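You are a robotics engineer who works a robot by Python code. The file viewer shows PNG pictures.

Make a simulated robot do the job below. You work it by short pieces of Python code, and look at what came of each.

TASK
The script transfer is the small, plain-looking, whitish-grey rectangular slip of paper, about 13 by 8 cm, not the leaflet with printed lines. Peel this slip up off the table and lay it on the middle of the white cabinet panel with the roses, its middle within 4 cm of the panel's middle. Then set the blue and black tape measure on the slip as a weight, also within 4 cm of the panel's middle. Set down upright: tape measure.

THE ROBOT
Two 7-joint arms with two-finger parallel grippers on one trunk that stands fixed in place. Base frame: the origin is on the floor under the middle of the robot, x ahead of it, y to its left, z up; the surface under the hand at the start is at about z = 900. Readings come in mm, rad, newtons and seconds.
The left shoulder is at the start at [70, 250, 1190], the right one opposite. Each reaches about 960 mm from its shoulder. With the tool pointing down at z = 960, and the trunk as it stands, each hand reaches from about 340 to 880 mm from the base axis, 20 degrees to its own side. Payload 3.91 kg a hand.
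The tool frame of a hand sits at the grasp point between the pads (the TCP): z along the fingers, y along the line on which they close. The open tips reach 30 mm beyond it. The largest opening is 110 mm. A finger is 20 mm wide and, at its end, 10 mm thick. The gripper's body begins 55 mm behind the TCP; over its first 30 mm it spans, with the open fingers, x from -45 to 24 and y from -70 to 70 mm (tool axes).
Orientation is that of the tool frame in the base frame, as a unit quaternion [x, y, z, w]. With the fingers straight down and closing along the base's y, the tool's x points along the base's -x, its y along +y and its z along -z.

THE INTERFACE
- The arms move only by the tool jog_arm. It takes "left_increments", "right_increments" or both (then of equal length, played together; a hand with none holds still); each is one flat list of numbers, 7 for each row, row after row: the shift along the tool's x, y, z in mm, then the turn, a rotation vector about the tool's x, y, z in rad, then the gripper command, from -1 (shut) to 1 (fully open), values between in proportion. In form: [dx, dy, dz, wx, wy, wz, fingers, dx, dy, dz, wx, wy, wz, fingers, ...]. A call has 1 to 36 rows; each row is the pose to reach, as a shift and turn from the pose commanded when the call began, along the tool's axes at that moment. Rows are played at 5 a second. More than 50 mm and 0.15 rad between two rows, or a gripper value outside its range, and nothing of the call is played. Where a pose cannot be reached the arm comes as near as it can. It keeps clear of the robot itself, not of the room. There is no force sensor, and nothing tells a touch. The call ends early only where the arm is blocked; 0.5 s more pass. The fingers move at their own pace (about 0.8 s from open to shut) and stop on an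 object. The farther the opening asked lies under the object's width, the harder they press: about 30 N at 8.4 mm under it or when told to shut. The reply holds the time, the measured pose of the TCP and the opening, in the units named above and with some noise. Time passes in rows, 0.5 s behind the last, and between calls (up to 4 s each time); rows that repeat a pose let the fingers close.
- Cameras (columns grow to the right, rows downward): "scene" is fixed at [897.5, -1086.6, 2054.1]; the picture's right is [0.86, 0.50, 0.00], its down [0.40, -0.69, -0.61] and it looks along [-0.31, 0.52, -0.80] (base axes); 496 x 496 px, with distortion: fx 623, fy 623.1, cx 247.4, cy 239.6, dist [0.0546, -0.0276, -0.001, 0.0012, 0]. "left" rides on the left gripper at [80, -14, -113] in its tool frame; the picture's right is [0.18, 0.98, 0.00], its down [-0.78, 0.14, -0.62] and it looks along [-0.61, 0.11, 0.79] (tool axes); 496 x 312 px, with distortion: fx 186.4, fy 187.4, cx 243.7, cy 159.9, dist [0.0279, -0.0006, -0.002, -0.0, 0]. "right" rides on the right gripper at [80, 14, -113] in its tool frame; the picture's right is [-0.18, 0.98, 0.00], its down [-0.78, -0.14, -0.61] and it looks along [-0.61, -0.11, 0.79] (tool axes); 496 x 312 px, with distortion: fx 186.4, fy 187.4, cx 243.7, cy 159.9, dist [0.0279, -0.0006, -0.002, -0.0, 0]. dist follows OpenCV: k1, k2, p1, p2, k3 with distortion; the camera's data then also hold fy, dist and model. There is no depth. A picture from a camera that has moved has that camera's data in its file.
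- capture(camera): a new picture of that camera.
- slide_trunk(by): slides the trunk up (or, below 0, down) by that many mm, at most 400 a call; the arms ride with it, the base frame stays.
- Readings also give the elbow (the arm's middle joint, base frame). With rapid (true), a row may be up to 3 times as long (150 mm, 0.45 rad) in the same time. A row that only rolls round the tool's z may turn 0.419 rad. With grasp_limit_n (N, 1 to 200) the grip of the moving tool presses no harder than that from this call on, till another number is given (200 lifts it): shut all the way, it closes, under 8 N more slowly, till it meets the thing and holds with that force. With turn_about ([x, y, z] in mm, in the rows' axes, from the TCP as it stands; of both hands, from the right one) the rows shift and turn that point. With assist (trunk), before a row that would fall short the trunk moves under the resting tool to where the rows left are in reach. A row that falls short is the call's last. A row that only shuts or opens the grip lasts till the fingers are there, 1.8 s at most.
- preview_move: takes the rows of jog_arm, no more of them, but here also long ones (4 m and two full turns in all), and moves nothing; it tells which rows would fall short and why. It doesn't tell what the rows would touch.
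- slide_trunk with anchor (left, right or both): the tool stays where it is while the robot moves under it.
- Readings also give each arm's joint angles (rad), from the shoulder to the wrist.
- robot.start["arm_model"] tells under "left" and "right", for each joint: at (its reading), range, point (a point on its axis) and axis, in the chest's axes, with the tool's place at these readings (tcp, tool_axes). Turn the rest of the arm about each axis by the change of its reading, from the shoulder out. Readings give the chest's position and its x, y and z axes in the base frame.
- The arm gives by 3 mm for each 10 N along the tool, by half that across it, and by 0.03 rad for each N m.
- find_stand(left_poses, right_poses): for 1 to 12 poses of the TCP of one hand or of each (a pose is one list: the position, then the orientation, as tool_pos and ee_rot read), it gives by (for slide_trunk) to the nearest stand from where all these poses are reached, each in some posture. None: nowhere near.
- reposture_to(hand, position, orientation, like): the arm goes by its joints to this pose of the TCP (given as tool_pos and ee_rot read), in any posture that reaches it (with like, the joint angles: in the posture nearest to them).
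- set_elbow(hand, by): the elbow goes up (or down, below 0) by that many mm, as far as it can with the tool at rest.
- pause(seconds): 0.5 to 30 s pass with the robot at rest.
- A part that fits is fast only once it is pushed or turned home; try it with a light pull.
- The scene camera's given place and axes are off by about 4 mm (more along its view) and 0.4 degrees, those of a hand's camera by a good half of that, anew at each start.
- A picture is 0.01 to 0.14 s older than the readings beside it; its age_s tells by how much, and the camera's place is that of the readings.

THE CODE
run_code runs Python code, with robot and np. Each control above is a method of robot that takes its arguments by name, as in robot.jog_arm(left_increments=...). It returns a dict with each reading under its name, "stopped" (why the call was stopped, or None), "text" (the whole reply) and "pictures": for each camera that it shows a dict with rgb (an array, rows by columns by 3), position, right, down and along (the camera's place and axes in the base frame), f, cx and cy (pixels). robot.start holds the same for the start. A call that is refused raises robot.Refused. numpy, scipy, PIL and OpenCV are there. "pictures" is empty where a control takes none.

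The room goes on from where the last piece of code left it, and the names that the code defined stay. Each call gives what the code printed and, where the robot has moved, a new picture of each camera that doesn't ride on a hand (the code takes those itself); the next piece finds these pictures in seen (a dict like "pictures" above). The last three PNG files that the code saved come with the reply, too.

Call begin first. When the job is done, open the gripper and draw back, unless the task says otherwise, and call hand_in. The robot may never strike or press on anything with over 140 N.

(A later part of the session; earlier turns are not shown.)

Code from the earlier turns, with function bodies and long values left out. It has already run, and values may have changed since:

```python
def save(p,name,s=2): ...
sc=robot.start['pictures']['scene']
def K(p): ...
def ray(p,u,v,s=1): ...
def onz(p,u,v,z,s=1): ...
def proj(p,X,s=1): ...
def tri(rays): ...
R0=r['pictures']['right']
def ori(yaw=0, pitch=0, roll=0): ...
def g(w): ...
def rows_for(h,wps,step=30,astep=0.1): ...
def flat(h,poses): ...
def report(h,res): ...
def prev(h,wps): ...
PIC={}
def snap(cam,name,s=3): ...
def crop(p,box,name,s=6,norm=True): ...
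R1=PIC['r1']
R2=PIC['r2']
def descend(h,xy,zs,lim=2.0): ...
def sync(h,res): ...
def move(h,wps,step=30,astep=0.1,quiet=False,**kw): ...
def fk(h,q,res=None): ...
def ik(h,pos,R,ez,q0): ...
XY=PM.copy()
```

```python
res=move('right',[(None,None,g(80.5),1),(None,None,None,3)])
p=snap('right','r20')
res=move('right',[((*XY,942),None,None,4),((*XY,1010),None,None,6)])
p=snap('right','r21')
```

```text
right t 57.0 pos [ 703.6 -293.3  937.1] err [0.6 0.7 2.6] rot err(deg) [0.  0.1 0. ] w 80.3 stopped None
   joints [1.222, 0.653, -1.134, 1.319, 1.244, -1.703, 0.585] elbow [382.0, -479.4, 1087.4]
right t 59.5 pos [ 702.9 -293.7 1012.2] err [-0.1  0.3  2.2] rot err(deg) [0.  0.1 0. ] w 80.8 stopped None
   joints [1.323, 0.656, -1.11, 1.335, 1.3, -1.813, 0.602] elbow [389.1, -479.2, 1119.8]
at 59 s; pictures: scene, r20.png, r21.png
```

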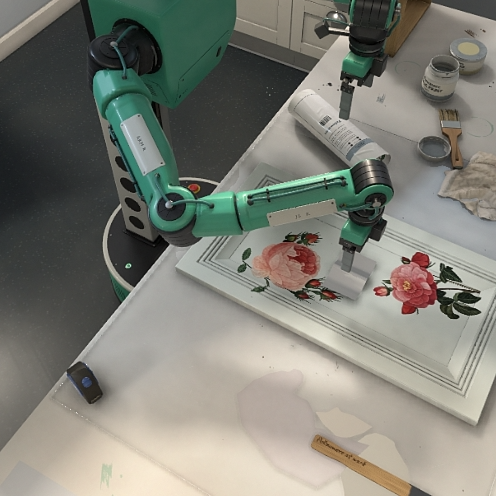

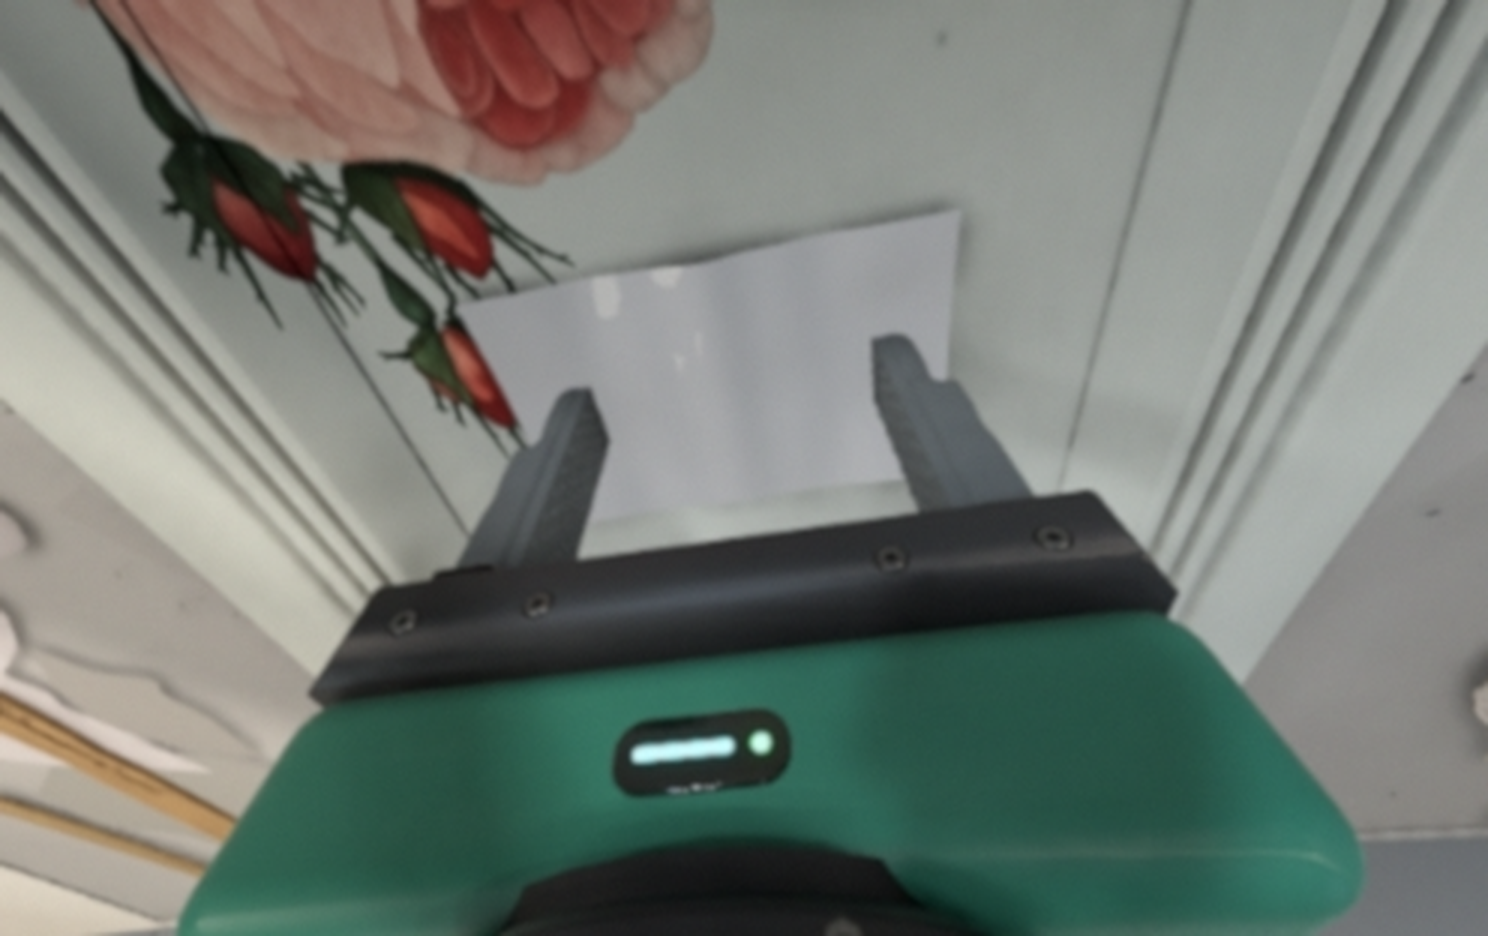

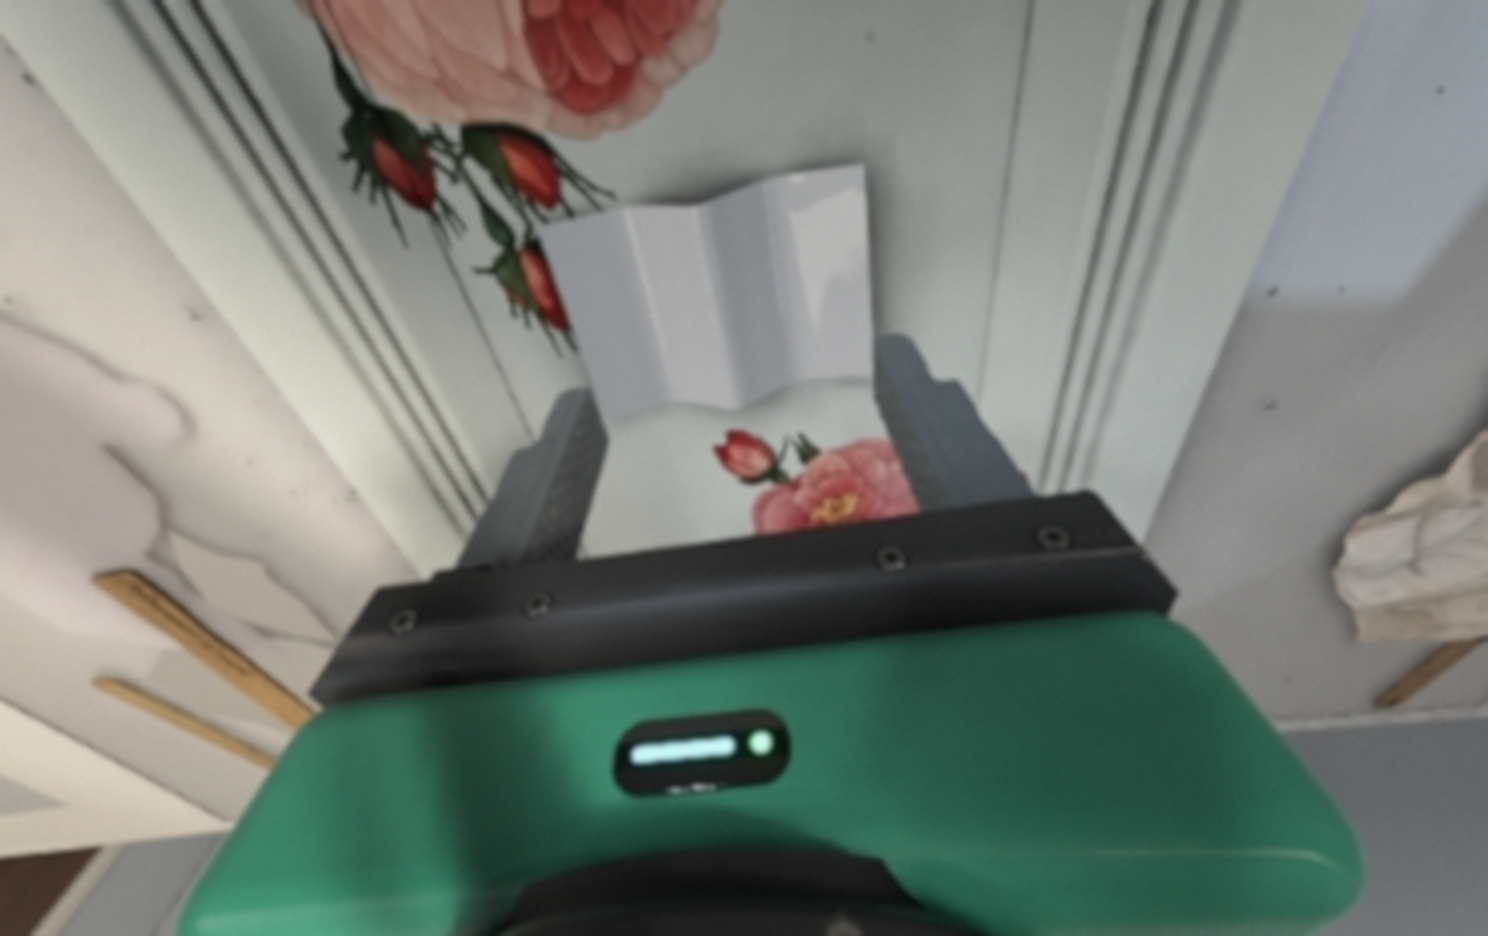

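```python
R21=PIC['r21']
cs=[onz(R21,*uv,908,3) for uv in [(538,227),(864,164),(873,378),(612,424)]]; print(cs,np.mean(cs,0))
prev('right',[((600,-420,1060),ori(0)),((480,-600,1060),ori(0)),((370,-810,1060),ori(0))])
res=move('right',[((600,-420,1060),ori(0),1)],step=30)
p=snap('right','r22')
res=move('right',[((480,-620,1060),ori(0)),((365,-810,1060),ori(0))],step=30)
p=snap('right','r23')
```

```text
[array([ 662.6, -356.2,  908. ]), array([ 663.9, -240.5,  908. ]), array([ 744.6, -239.4,  908. ]), array([ 746.3, -356. ,  908. ])] [ 704.4 -298.   908. ]
every row is in reach
right t 61.2 pos [ 599.6 -419.8 1060.9] err [-0.4  0.2  0.9] rot err(deg) [0.  0.1 0.1] w 109.5 stopped None
   joints [1.34, 1.045, -1.089, 1.639, 1.468, -1.857, 0.55] elbow [283.7, -586.5, 1150.0]
right t 64.8 pos [ 365.7 -809.7 1059.5] err [ 0.7  0.3 -0.5] rot err(deg) [0.  0.2 0.1] w 109.5 stopped None
   joints [1.126, 1.735, -1.042, 1.319, 1.616, -1.674, -0.394] elbow [32.2, -646.3, 1215.8]
at 65 s; pictures: scene, r22.png, r23.png
```

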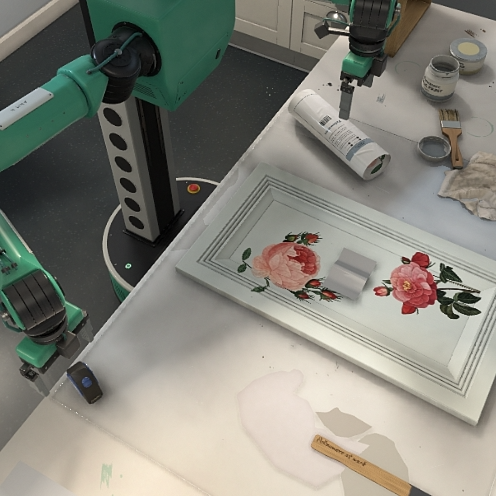

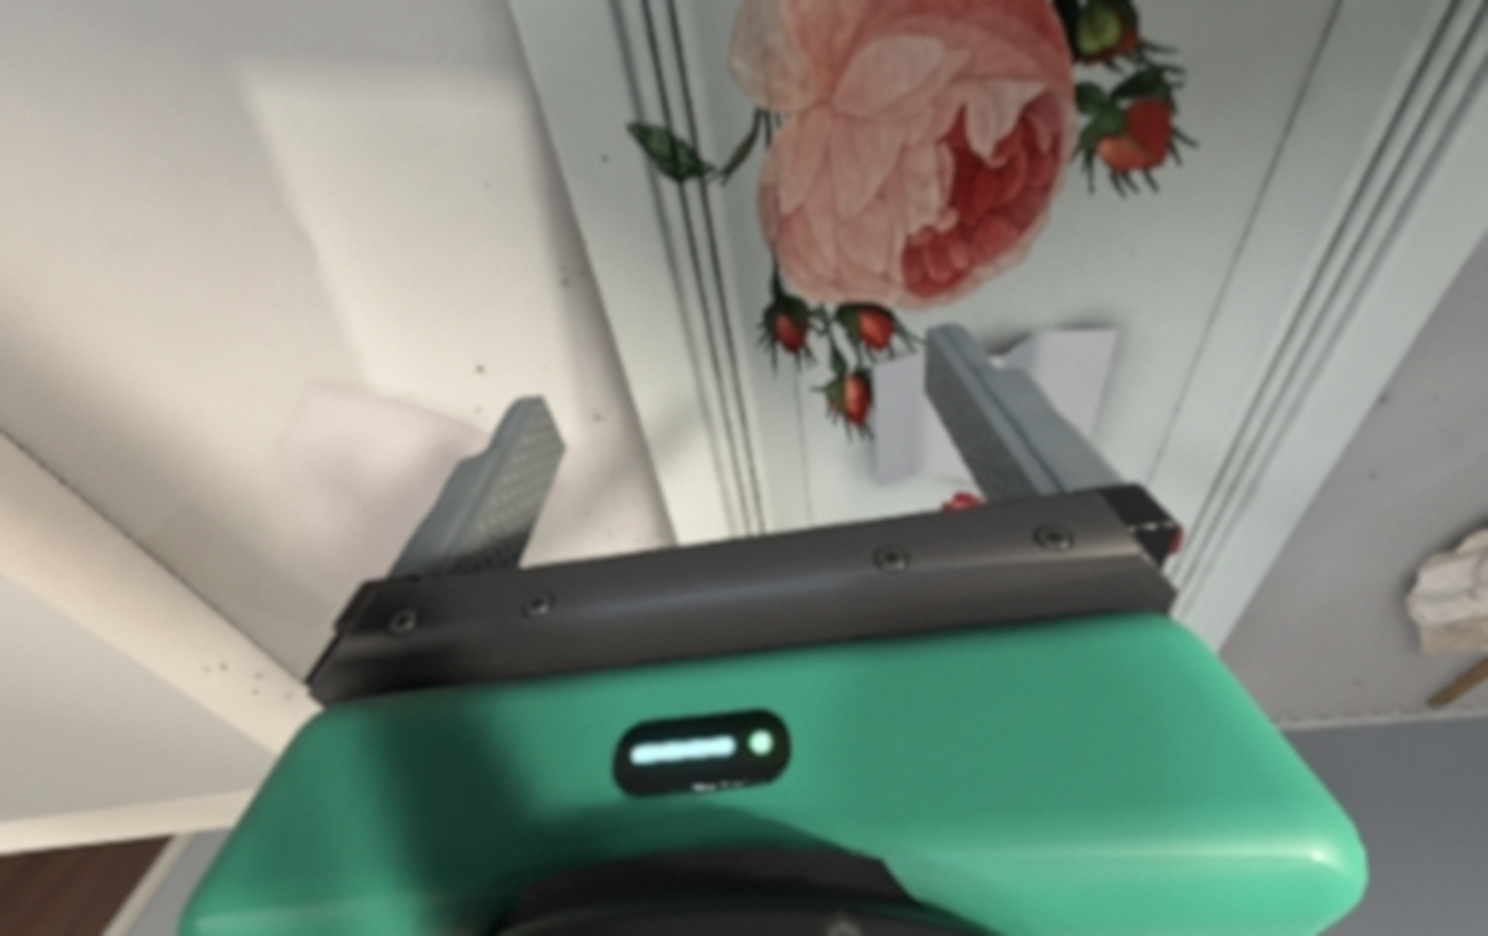

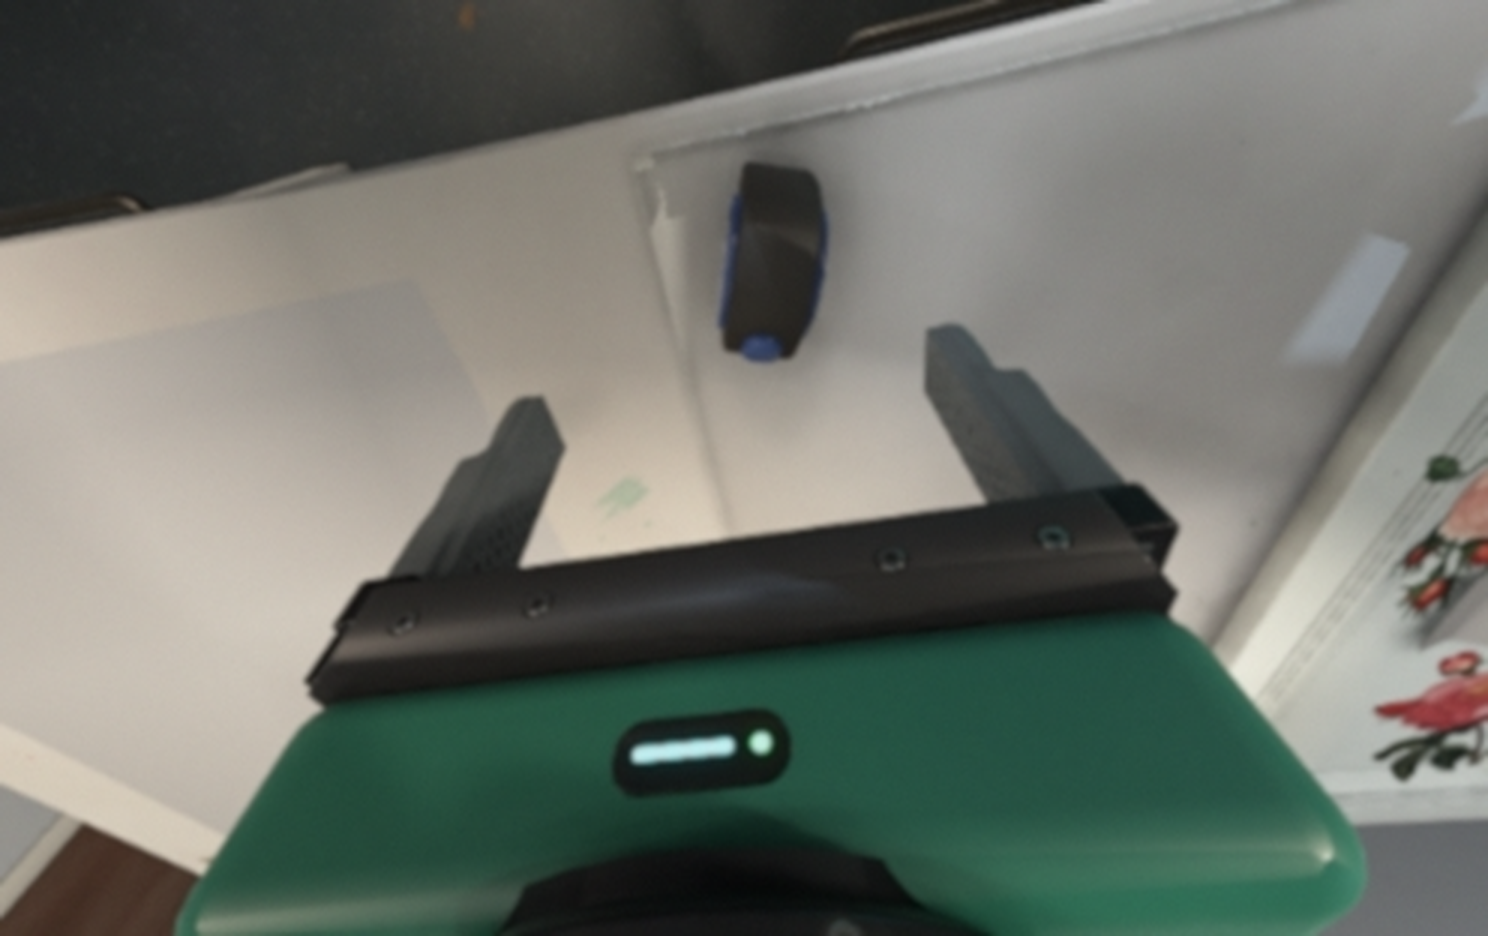

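```python
R9=PIC['r9'];R10=PIC['r10'];R23=PIC['r23']
pts={'l1':[(R2,197,307),(R10,226,238),(R9,14,319),(R1,449,309),(R0,234,123)],
'l2':[(R2,301,259),(R10,320,205),(R9,189,256),(R1,492,302),(R0,290,114)],
'l3':[(R2,318,320),(R10,331,263),(R9,217,331),(R1,494,341),(R0,302,162)],
'l4':[(R2,231,376),(R10,251,311),(R9,67,411),(R1,453,357),(R0,254,174)],
'bf':[(R2,341,356),(R10,347,304),(R9,249,372),(R0,319,192)],
'br':[(R2,283,178),(R10,306,123),(R9,172,150),(R0,277,62)],
'btn':[(R23,762,348),(R2,172,400),(R10,186,330),(R1,413,373)]}
for k,v in pts.items(): print(k,tri([ray(p,a,b,3) for p,a,b in v]))
for z in (935,950):
  print(z,[onz(R23,*uv,z,3) for uv in [(745,163),(815,172),(724,350),(793,357),(728,260),(826,260)]])
```

```text
l1 (array([ 359.1, -772.1,  956.7]), [2.0, 0.5, 0.8, 2.2, 0.9])
l2 (array([ 359.8, -771.6,  910.7]), [2.1, 0.6, 0.6, 1.9, 1.5])
l3 (array([ 380.7, -779.6,  910. ]), [1.8, 1.1, 0.9, 1.8, 1.9])
l4 (array([ 380.5, -778.9,  956.6]), [1.5, 0.4, 0.3, 1.9, 0.2])
bf (array([ 398.6, -787.3,  901.1]), [1.4, 0.5, 0.5, 1.1])
br (array([ 337.2, -768. ,  900.3]), [1.8, 0.3, 1.1, 2.3])
btn (array([ 383.8, -799.8,  959.1]), [0.9, 1.7, 0.2, 1.5])
935 [array([ 321. , -795.6,  935. ]), array([ 328.6, -770.2,  935. ]), array([ 391.8, -817.2,  935. ]), array([ 400.9, -786.7,  935. ]), array([ 353.6, -808.1,  935. ]), array([ 360.9, -768.6,  935. ])]
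950 [array([ 318.7, -795.5,  950. ]), array([ 325.9, -771.7,  950. ]), array([ 385. , -815.7,  950. ]), array([ 393.6, -787.1,  950. ]), array([ 349.2, -807.2,  950. ]), array([ 356.1, -770.2,  950. ])]
at 65 s; pictures: none, as the robot has not moved
```

```python
TP=np.array([364.,-793.]); Rt=ori(-18)
prev('right',[((*TP,1020),Rt),((*TP,945),Rt)])
res=move('right',[((*TP,1020),Rt,g(85))],step=15)
p=snap('right','r24')
res=move('right',[((*TP,985),Rt)],step=10)
p=snap('right','r25')
```

```text
every row is in reach
right t 66.0 pos [ 363.2 -793.4 1021.7] err [-0.8 -0.4  1.7] rot err(deg) [-0.1  0.1  0.2] w 85.3 stopped None
   joints [1.082, 1.772, -1.131, 1.405, 1.667, -1.545, -0.033] elbow [18.4, -644.4, 1222.6]
right t 67.2 pos [ 364.1 -792.5  985.3] err [0.1 0.5 0.3] rot err(deg) [-0.1  0.1  0.2] w 85.6 stopped None
   joints [1.049, 1.768, -1.196, 1.41, 1.688, -1.45, -0.033] elbow [21.5, -645.3, 1221.9]
at 67 s; pictures: scene, r24.png, r25.png
```

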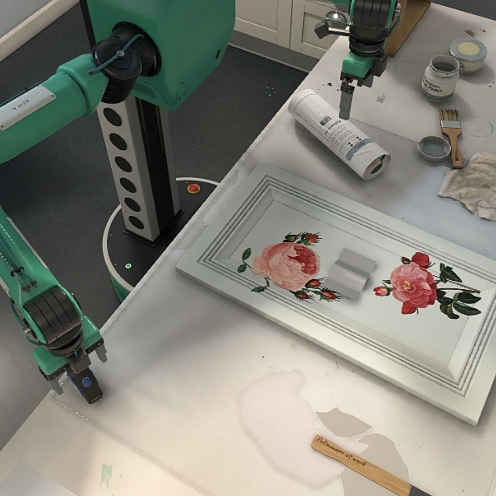

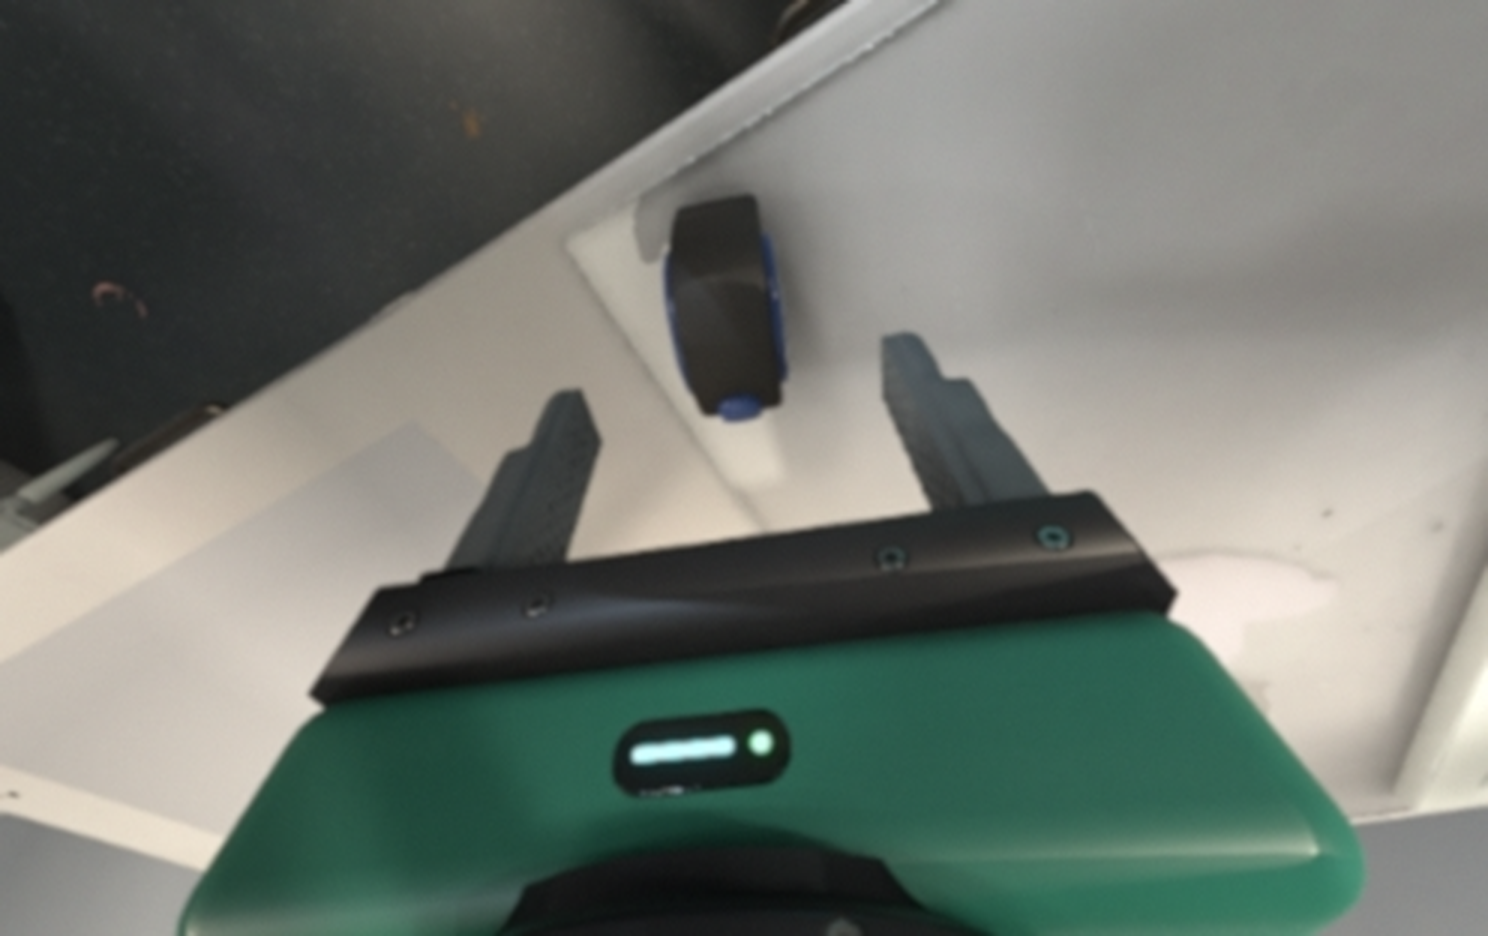

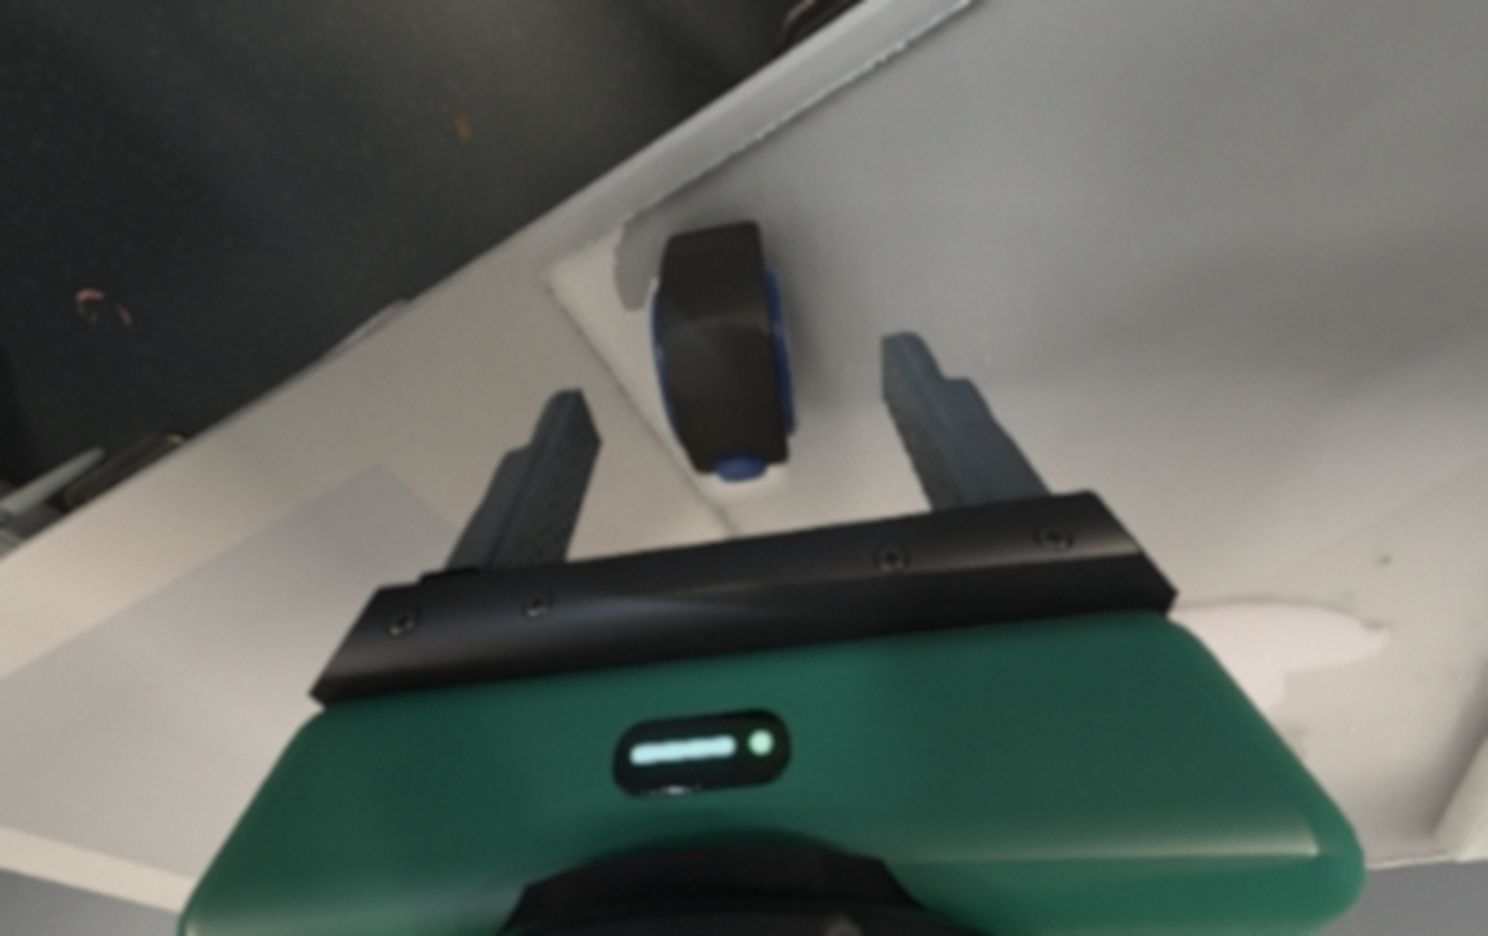

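```python
res=move('right',[((*TP,946),Rt)],step=8)
res=move('right',[(None,None,g(48),4),(None,None,-1,1),(None,None,-1,5)],grasp_limit_n=25)
zg=res['right_tool_pos'][2]
p=snap('right','r26')
res=move('right',[((*TP,955),None,None,3),((*TP,1030),None,None,5)])
p=snap('right','r27')
prev('right',[((480,-620,1040),ori(-40)),((600,-420,1040),ori(-70)),((704,-297,1020),ori(-90)),((704,-297,945),ori(-90))])
```

```text
right t 68.5 pos [ 365.3 -793.9  946. ] err [ 1.3 -0.9  0. ] rot err(deg) [0.  0.1 0.2] w 85.6 stopped None
   joints [1.012, 1.751, -1.26, 1.396, 1.707, -1.351, -0.04] elbow [27.8, -648.6, 1217.5]
right t 71.6 pos [ 364.8 -793.5  946. ] err [ 0.8 -0.5  0. ] rot err(deg) [0.2 0.3 0.1] w 31.9 stopped None
   joints [1.011, 1.751, -1.258, 1.396, 1.709, -1.354, -0.042] elbow [27.9, -647.8, 1214.3]
right t 73.7 pos [ 363.8 -794.1 1030.1] err [-0.2 -1.1  0.1] rot err(deg) [0.2 0.3 0.2] w 31.9 stopped None
   joints [1.056, 1.773, -1.086, 1.401, 1.67, -1.571, -0.035] elbow [20.8, -646.4, 1224.8]
every row is in reach
at 74 s; pictures: scene, r26.png, r27.png
```

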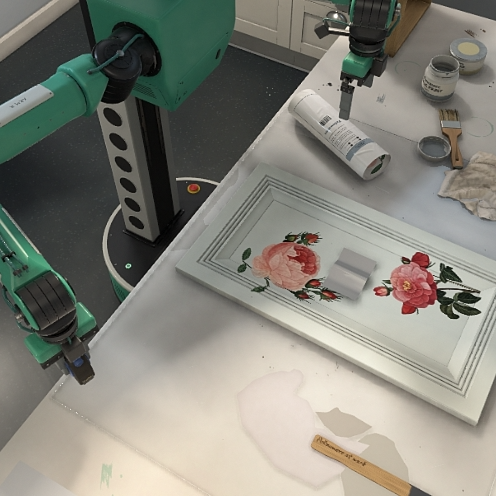

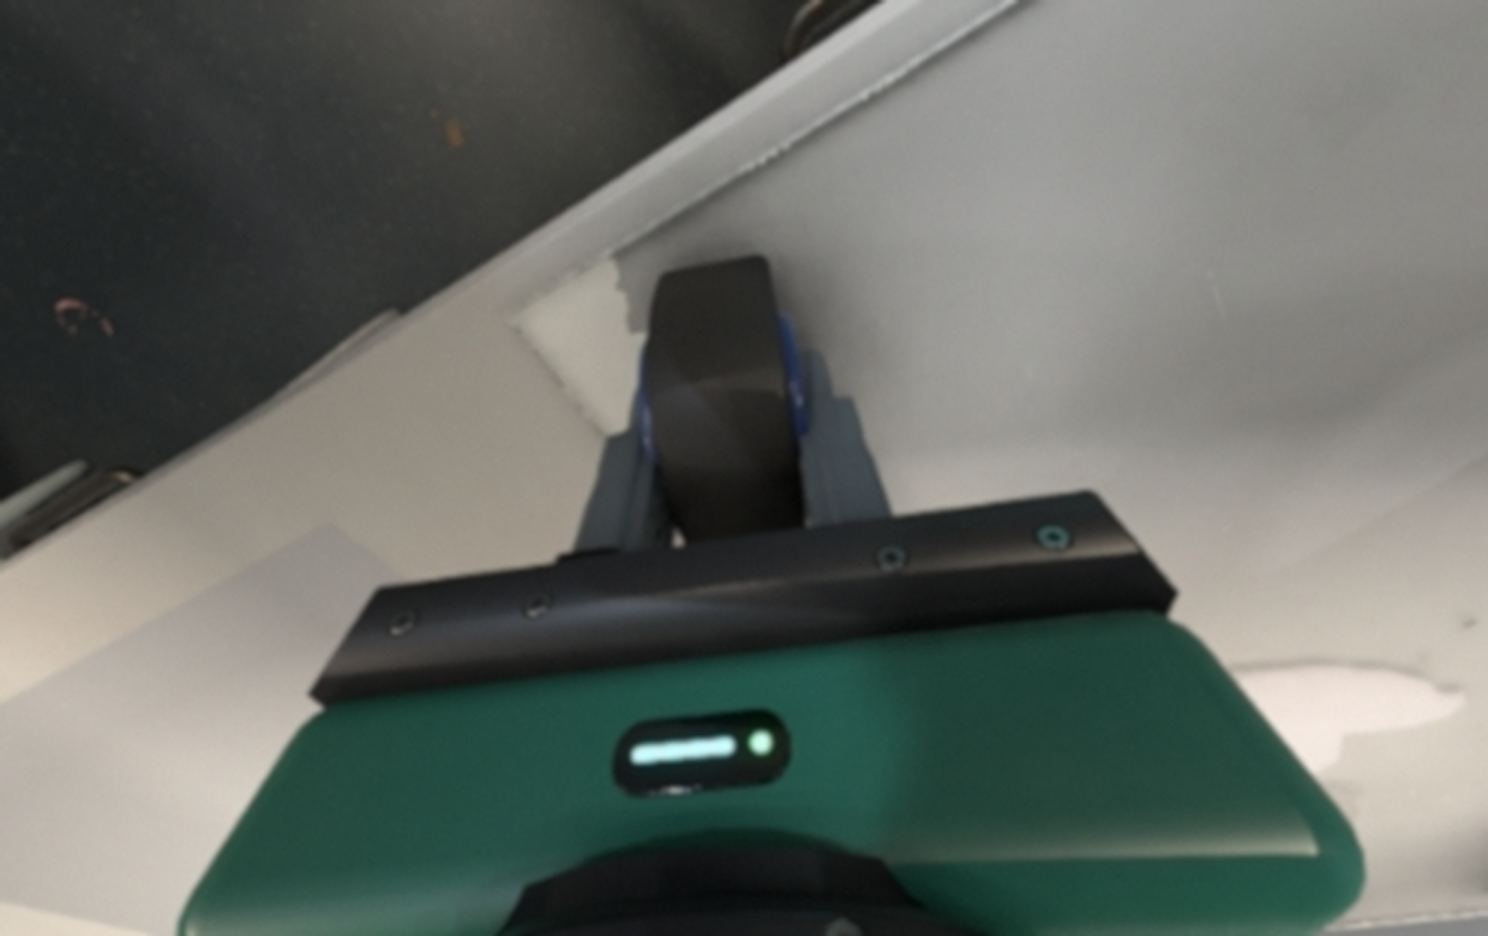

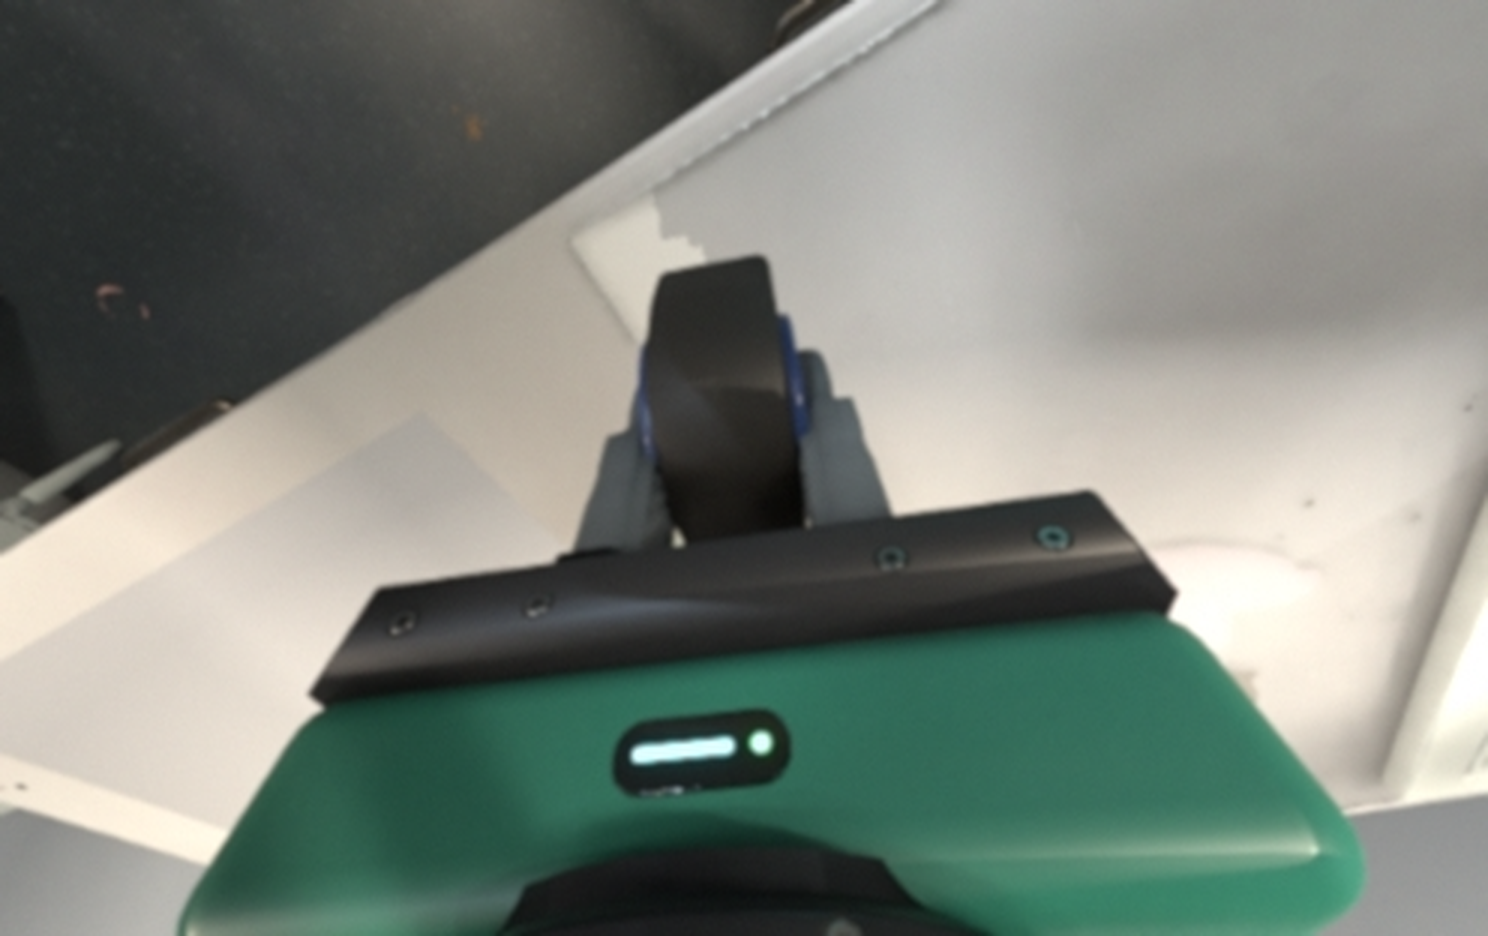

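```python
res=move('right',[((480,-620,1040),ori(-40)),((600,-420,1040),ori(-70))],step=25,astep=0.07)
prev('right',[((704,-297,1020),ori(-90)),((704,-297,945),ori(-90))])
res=move('right',[((704,-297,1020),ori(-90))],step=22,astep=0.07)
p=snap('right','r28'); p=snap('left','l2')
```

```text
right t 78.0 pos [ 600.4 -420.5 1040.6] err [ 0.4 -0.5  0.6] rot err(deg) [ 0.   0.3 -0.3] w 0.0 stopped None
   joints [1.265, 1.031, -1.012, 1.642, 1.429, -1.871, 1.772] elbow [282.4, -586.5, 1127.0]
every row is in reach
right t 80.0 pos [ 706.  -295.5 1020.4] err [2.  1.5 0.4] rot err(deg) [-0.2  0.3 -0.2] w 0.0 stopped None
   joints [1.372, 0.66, -1.14, 1.325, 1.333, -1.831, 2.171] elbow [390.4, -481.6, 1126.0]
at 80 s; pictures: scene, r28.png, l2.png
```

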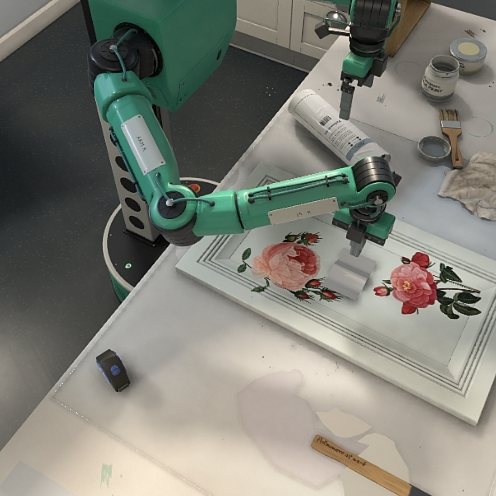

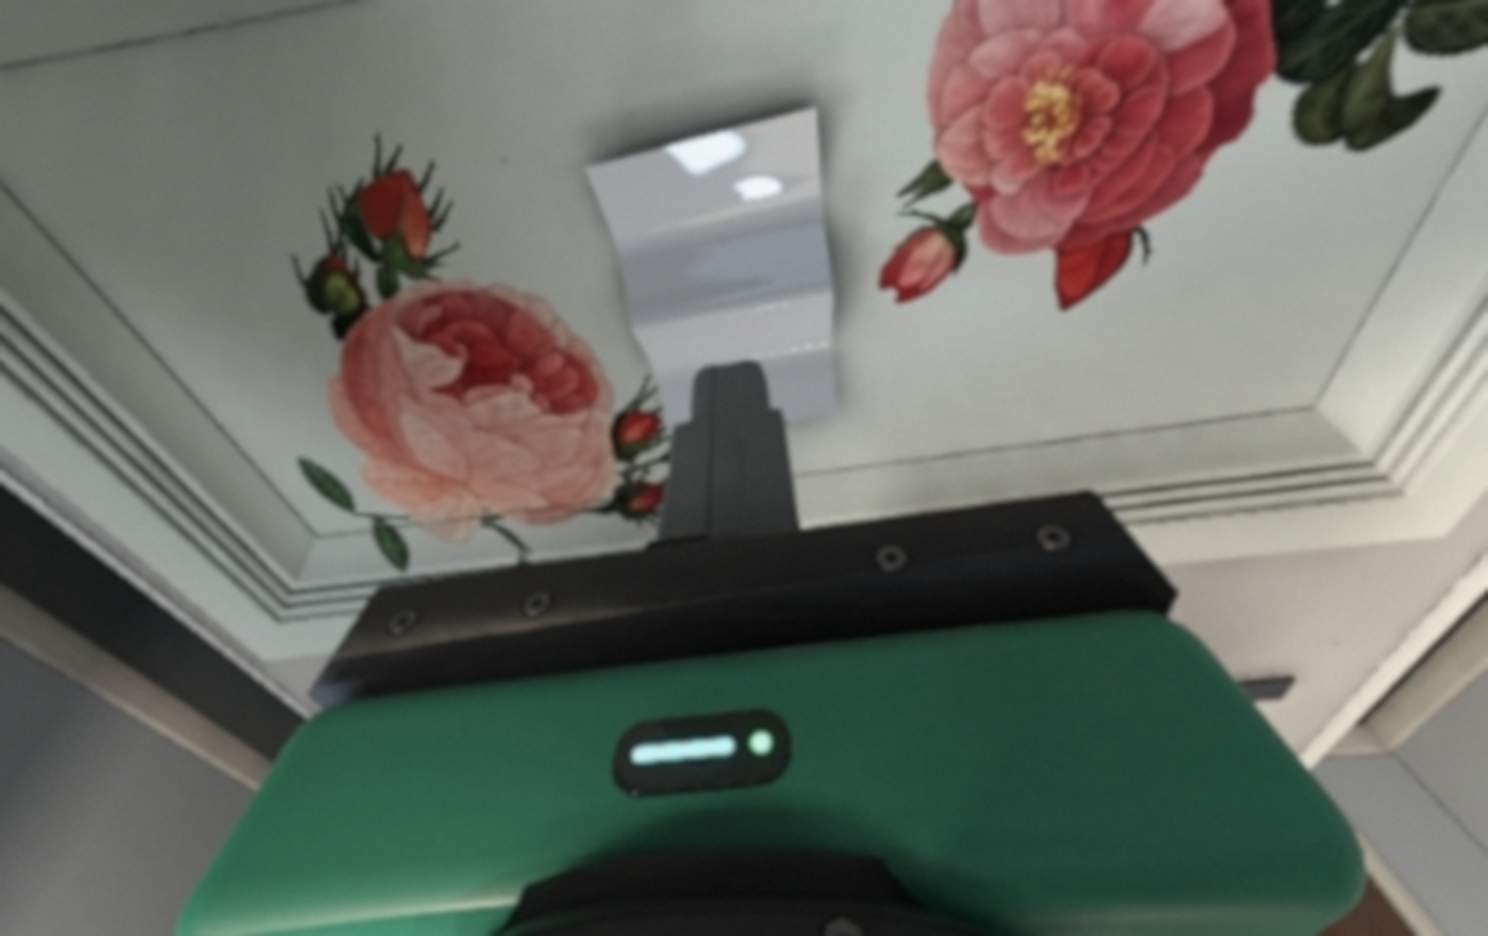

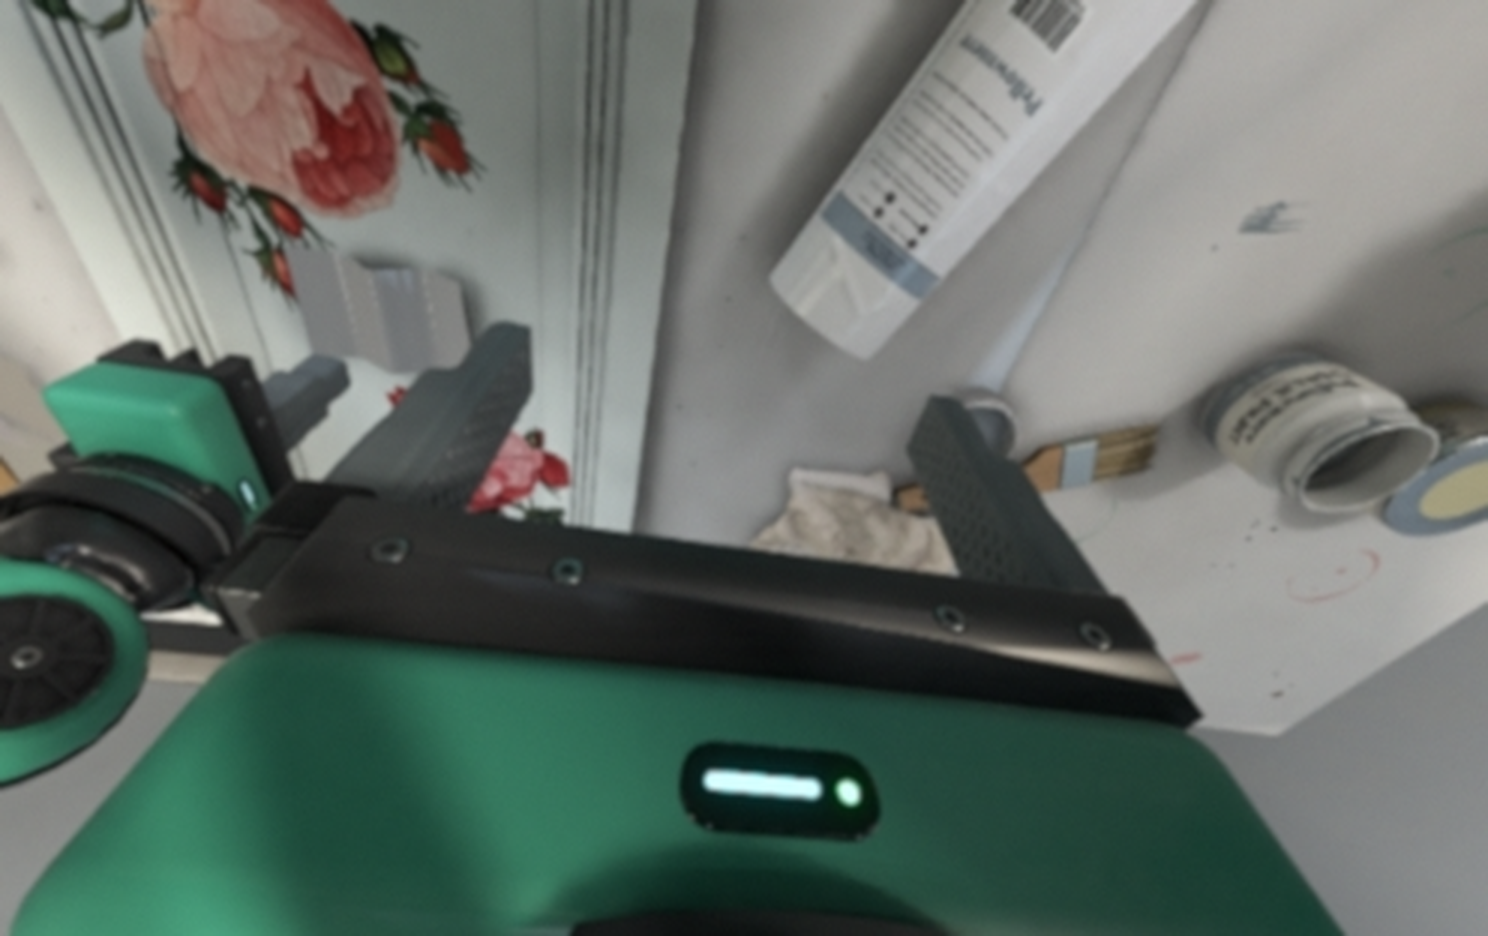

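```python
s2=robot.capture(camera='scene')['pictures']['scene']; PIC['s2']=s2
crop(s2,(75,330,155,410),'c2.png',10,False)
b0=onz(sc,260,1146,960,3); b1=onz(s2,116,370,960,1); print(b0,b1,b1-b0)
res=move('right',[((600,-420,1060),ori(-50),1),((470,-620,1060),ori(-18))],step=30)
p=snap('right','r29')
res=move('right',[((390,-745,1060),ori(-18))],step=30)
p=snap('right','r30')
```

```text
[ 385.2 -808.   960. ] [ 418.5 -761.4  960. ] [33.4 46.6  0. ]
right t 83.5 pos [ 469.2 -618.9 1060.4] err [-0.8  1.1  0.4] rot err(deg) [ 0.3 -0.2 -0.1] w 109.7 stopped None
   joints [1.208, 1.538, -1.026, 1.682, 1.583, -1.747, 0.457] elbow [102.7, -645.8, 1188.4]
right t 85.0 pos [ 389.2 -744.  1060.8] err [-0.8  1.   0.8] rot err(deg) [ 0.3 -0.2 -0.1] w 109.7 stopped None
   joints [1.21, 1.731, -1.094, 1.508, 1.623, -1.689, 0.11] elbow [32.6, -648.6, 1207.9]
at 85 s; pictures: scene, c2.png, r29.png, r30.png
```

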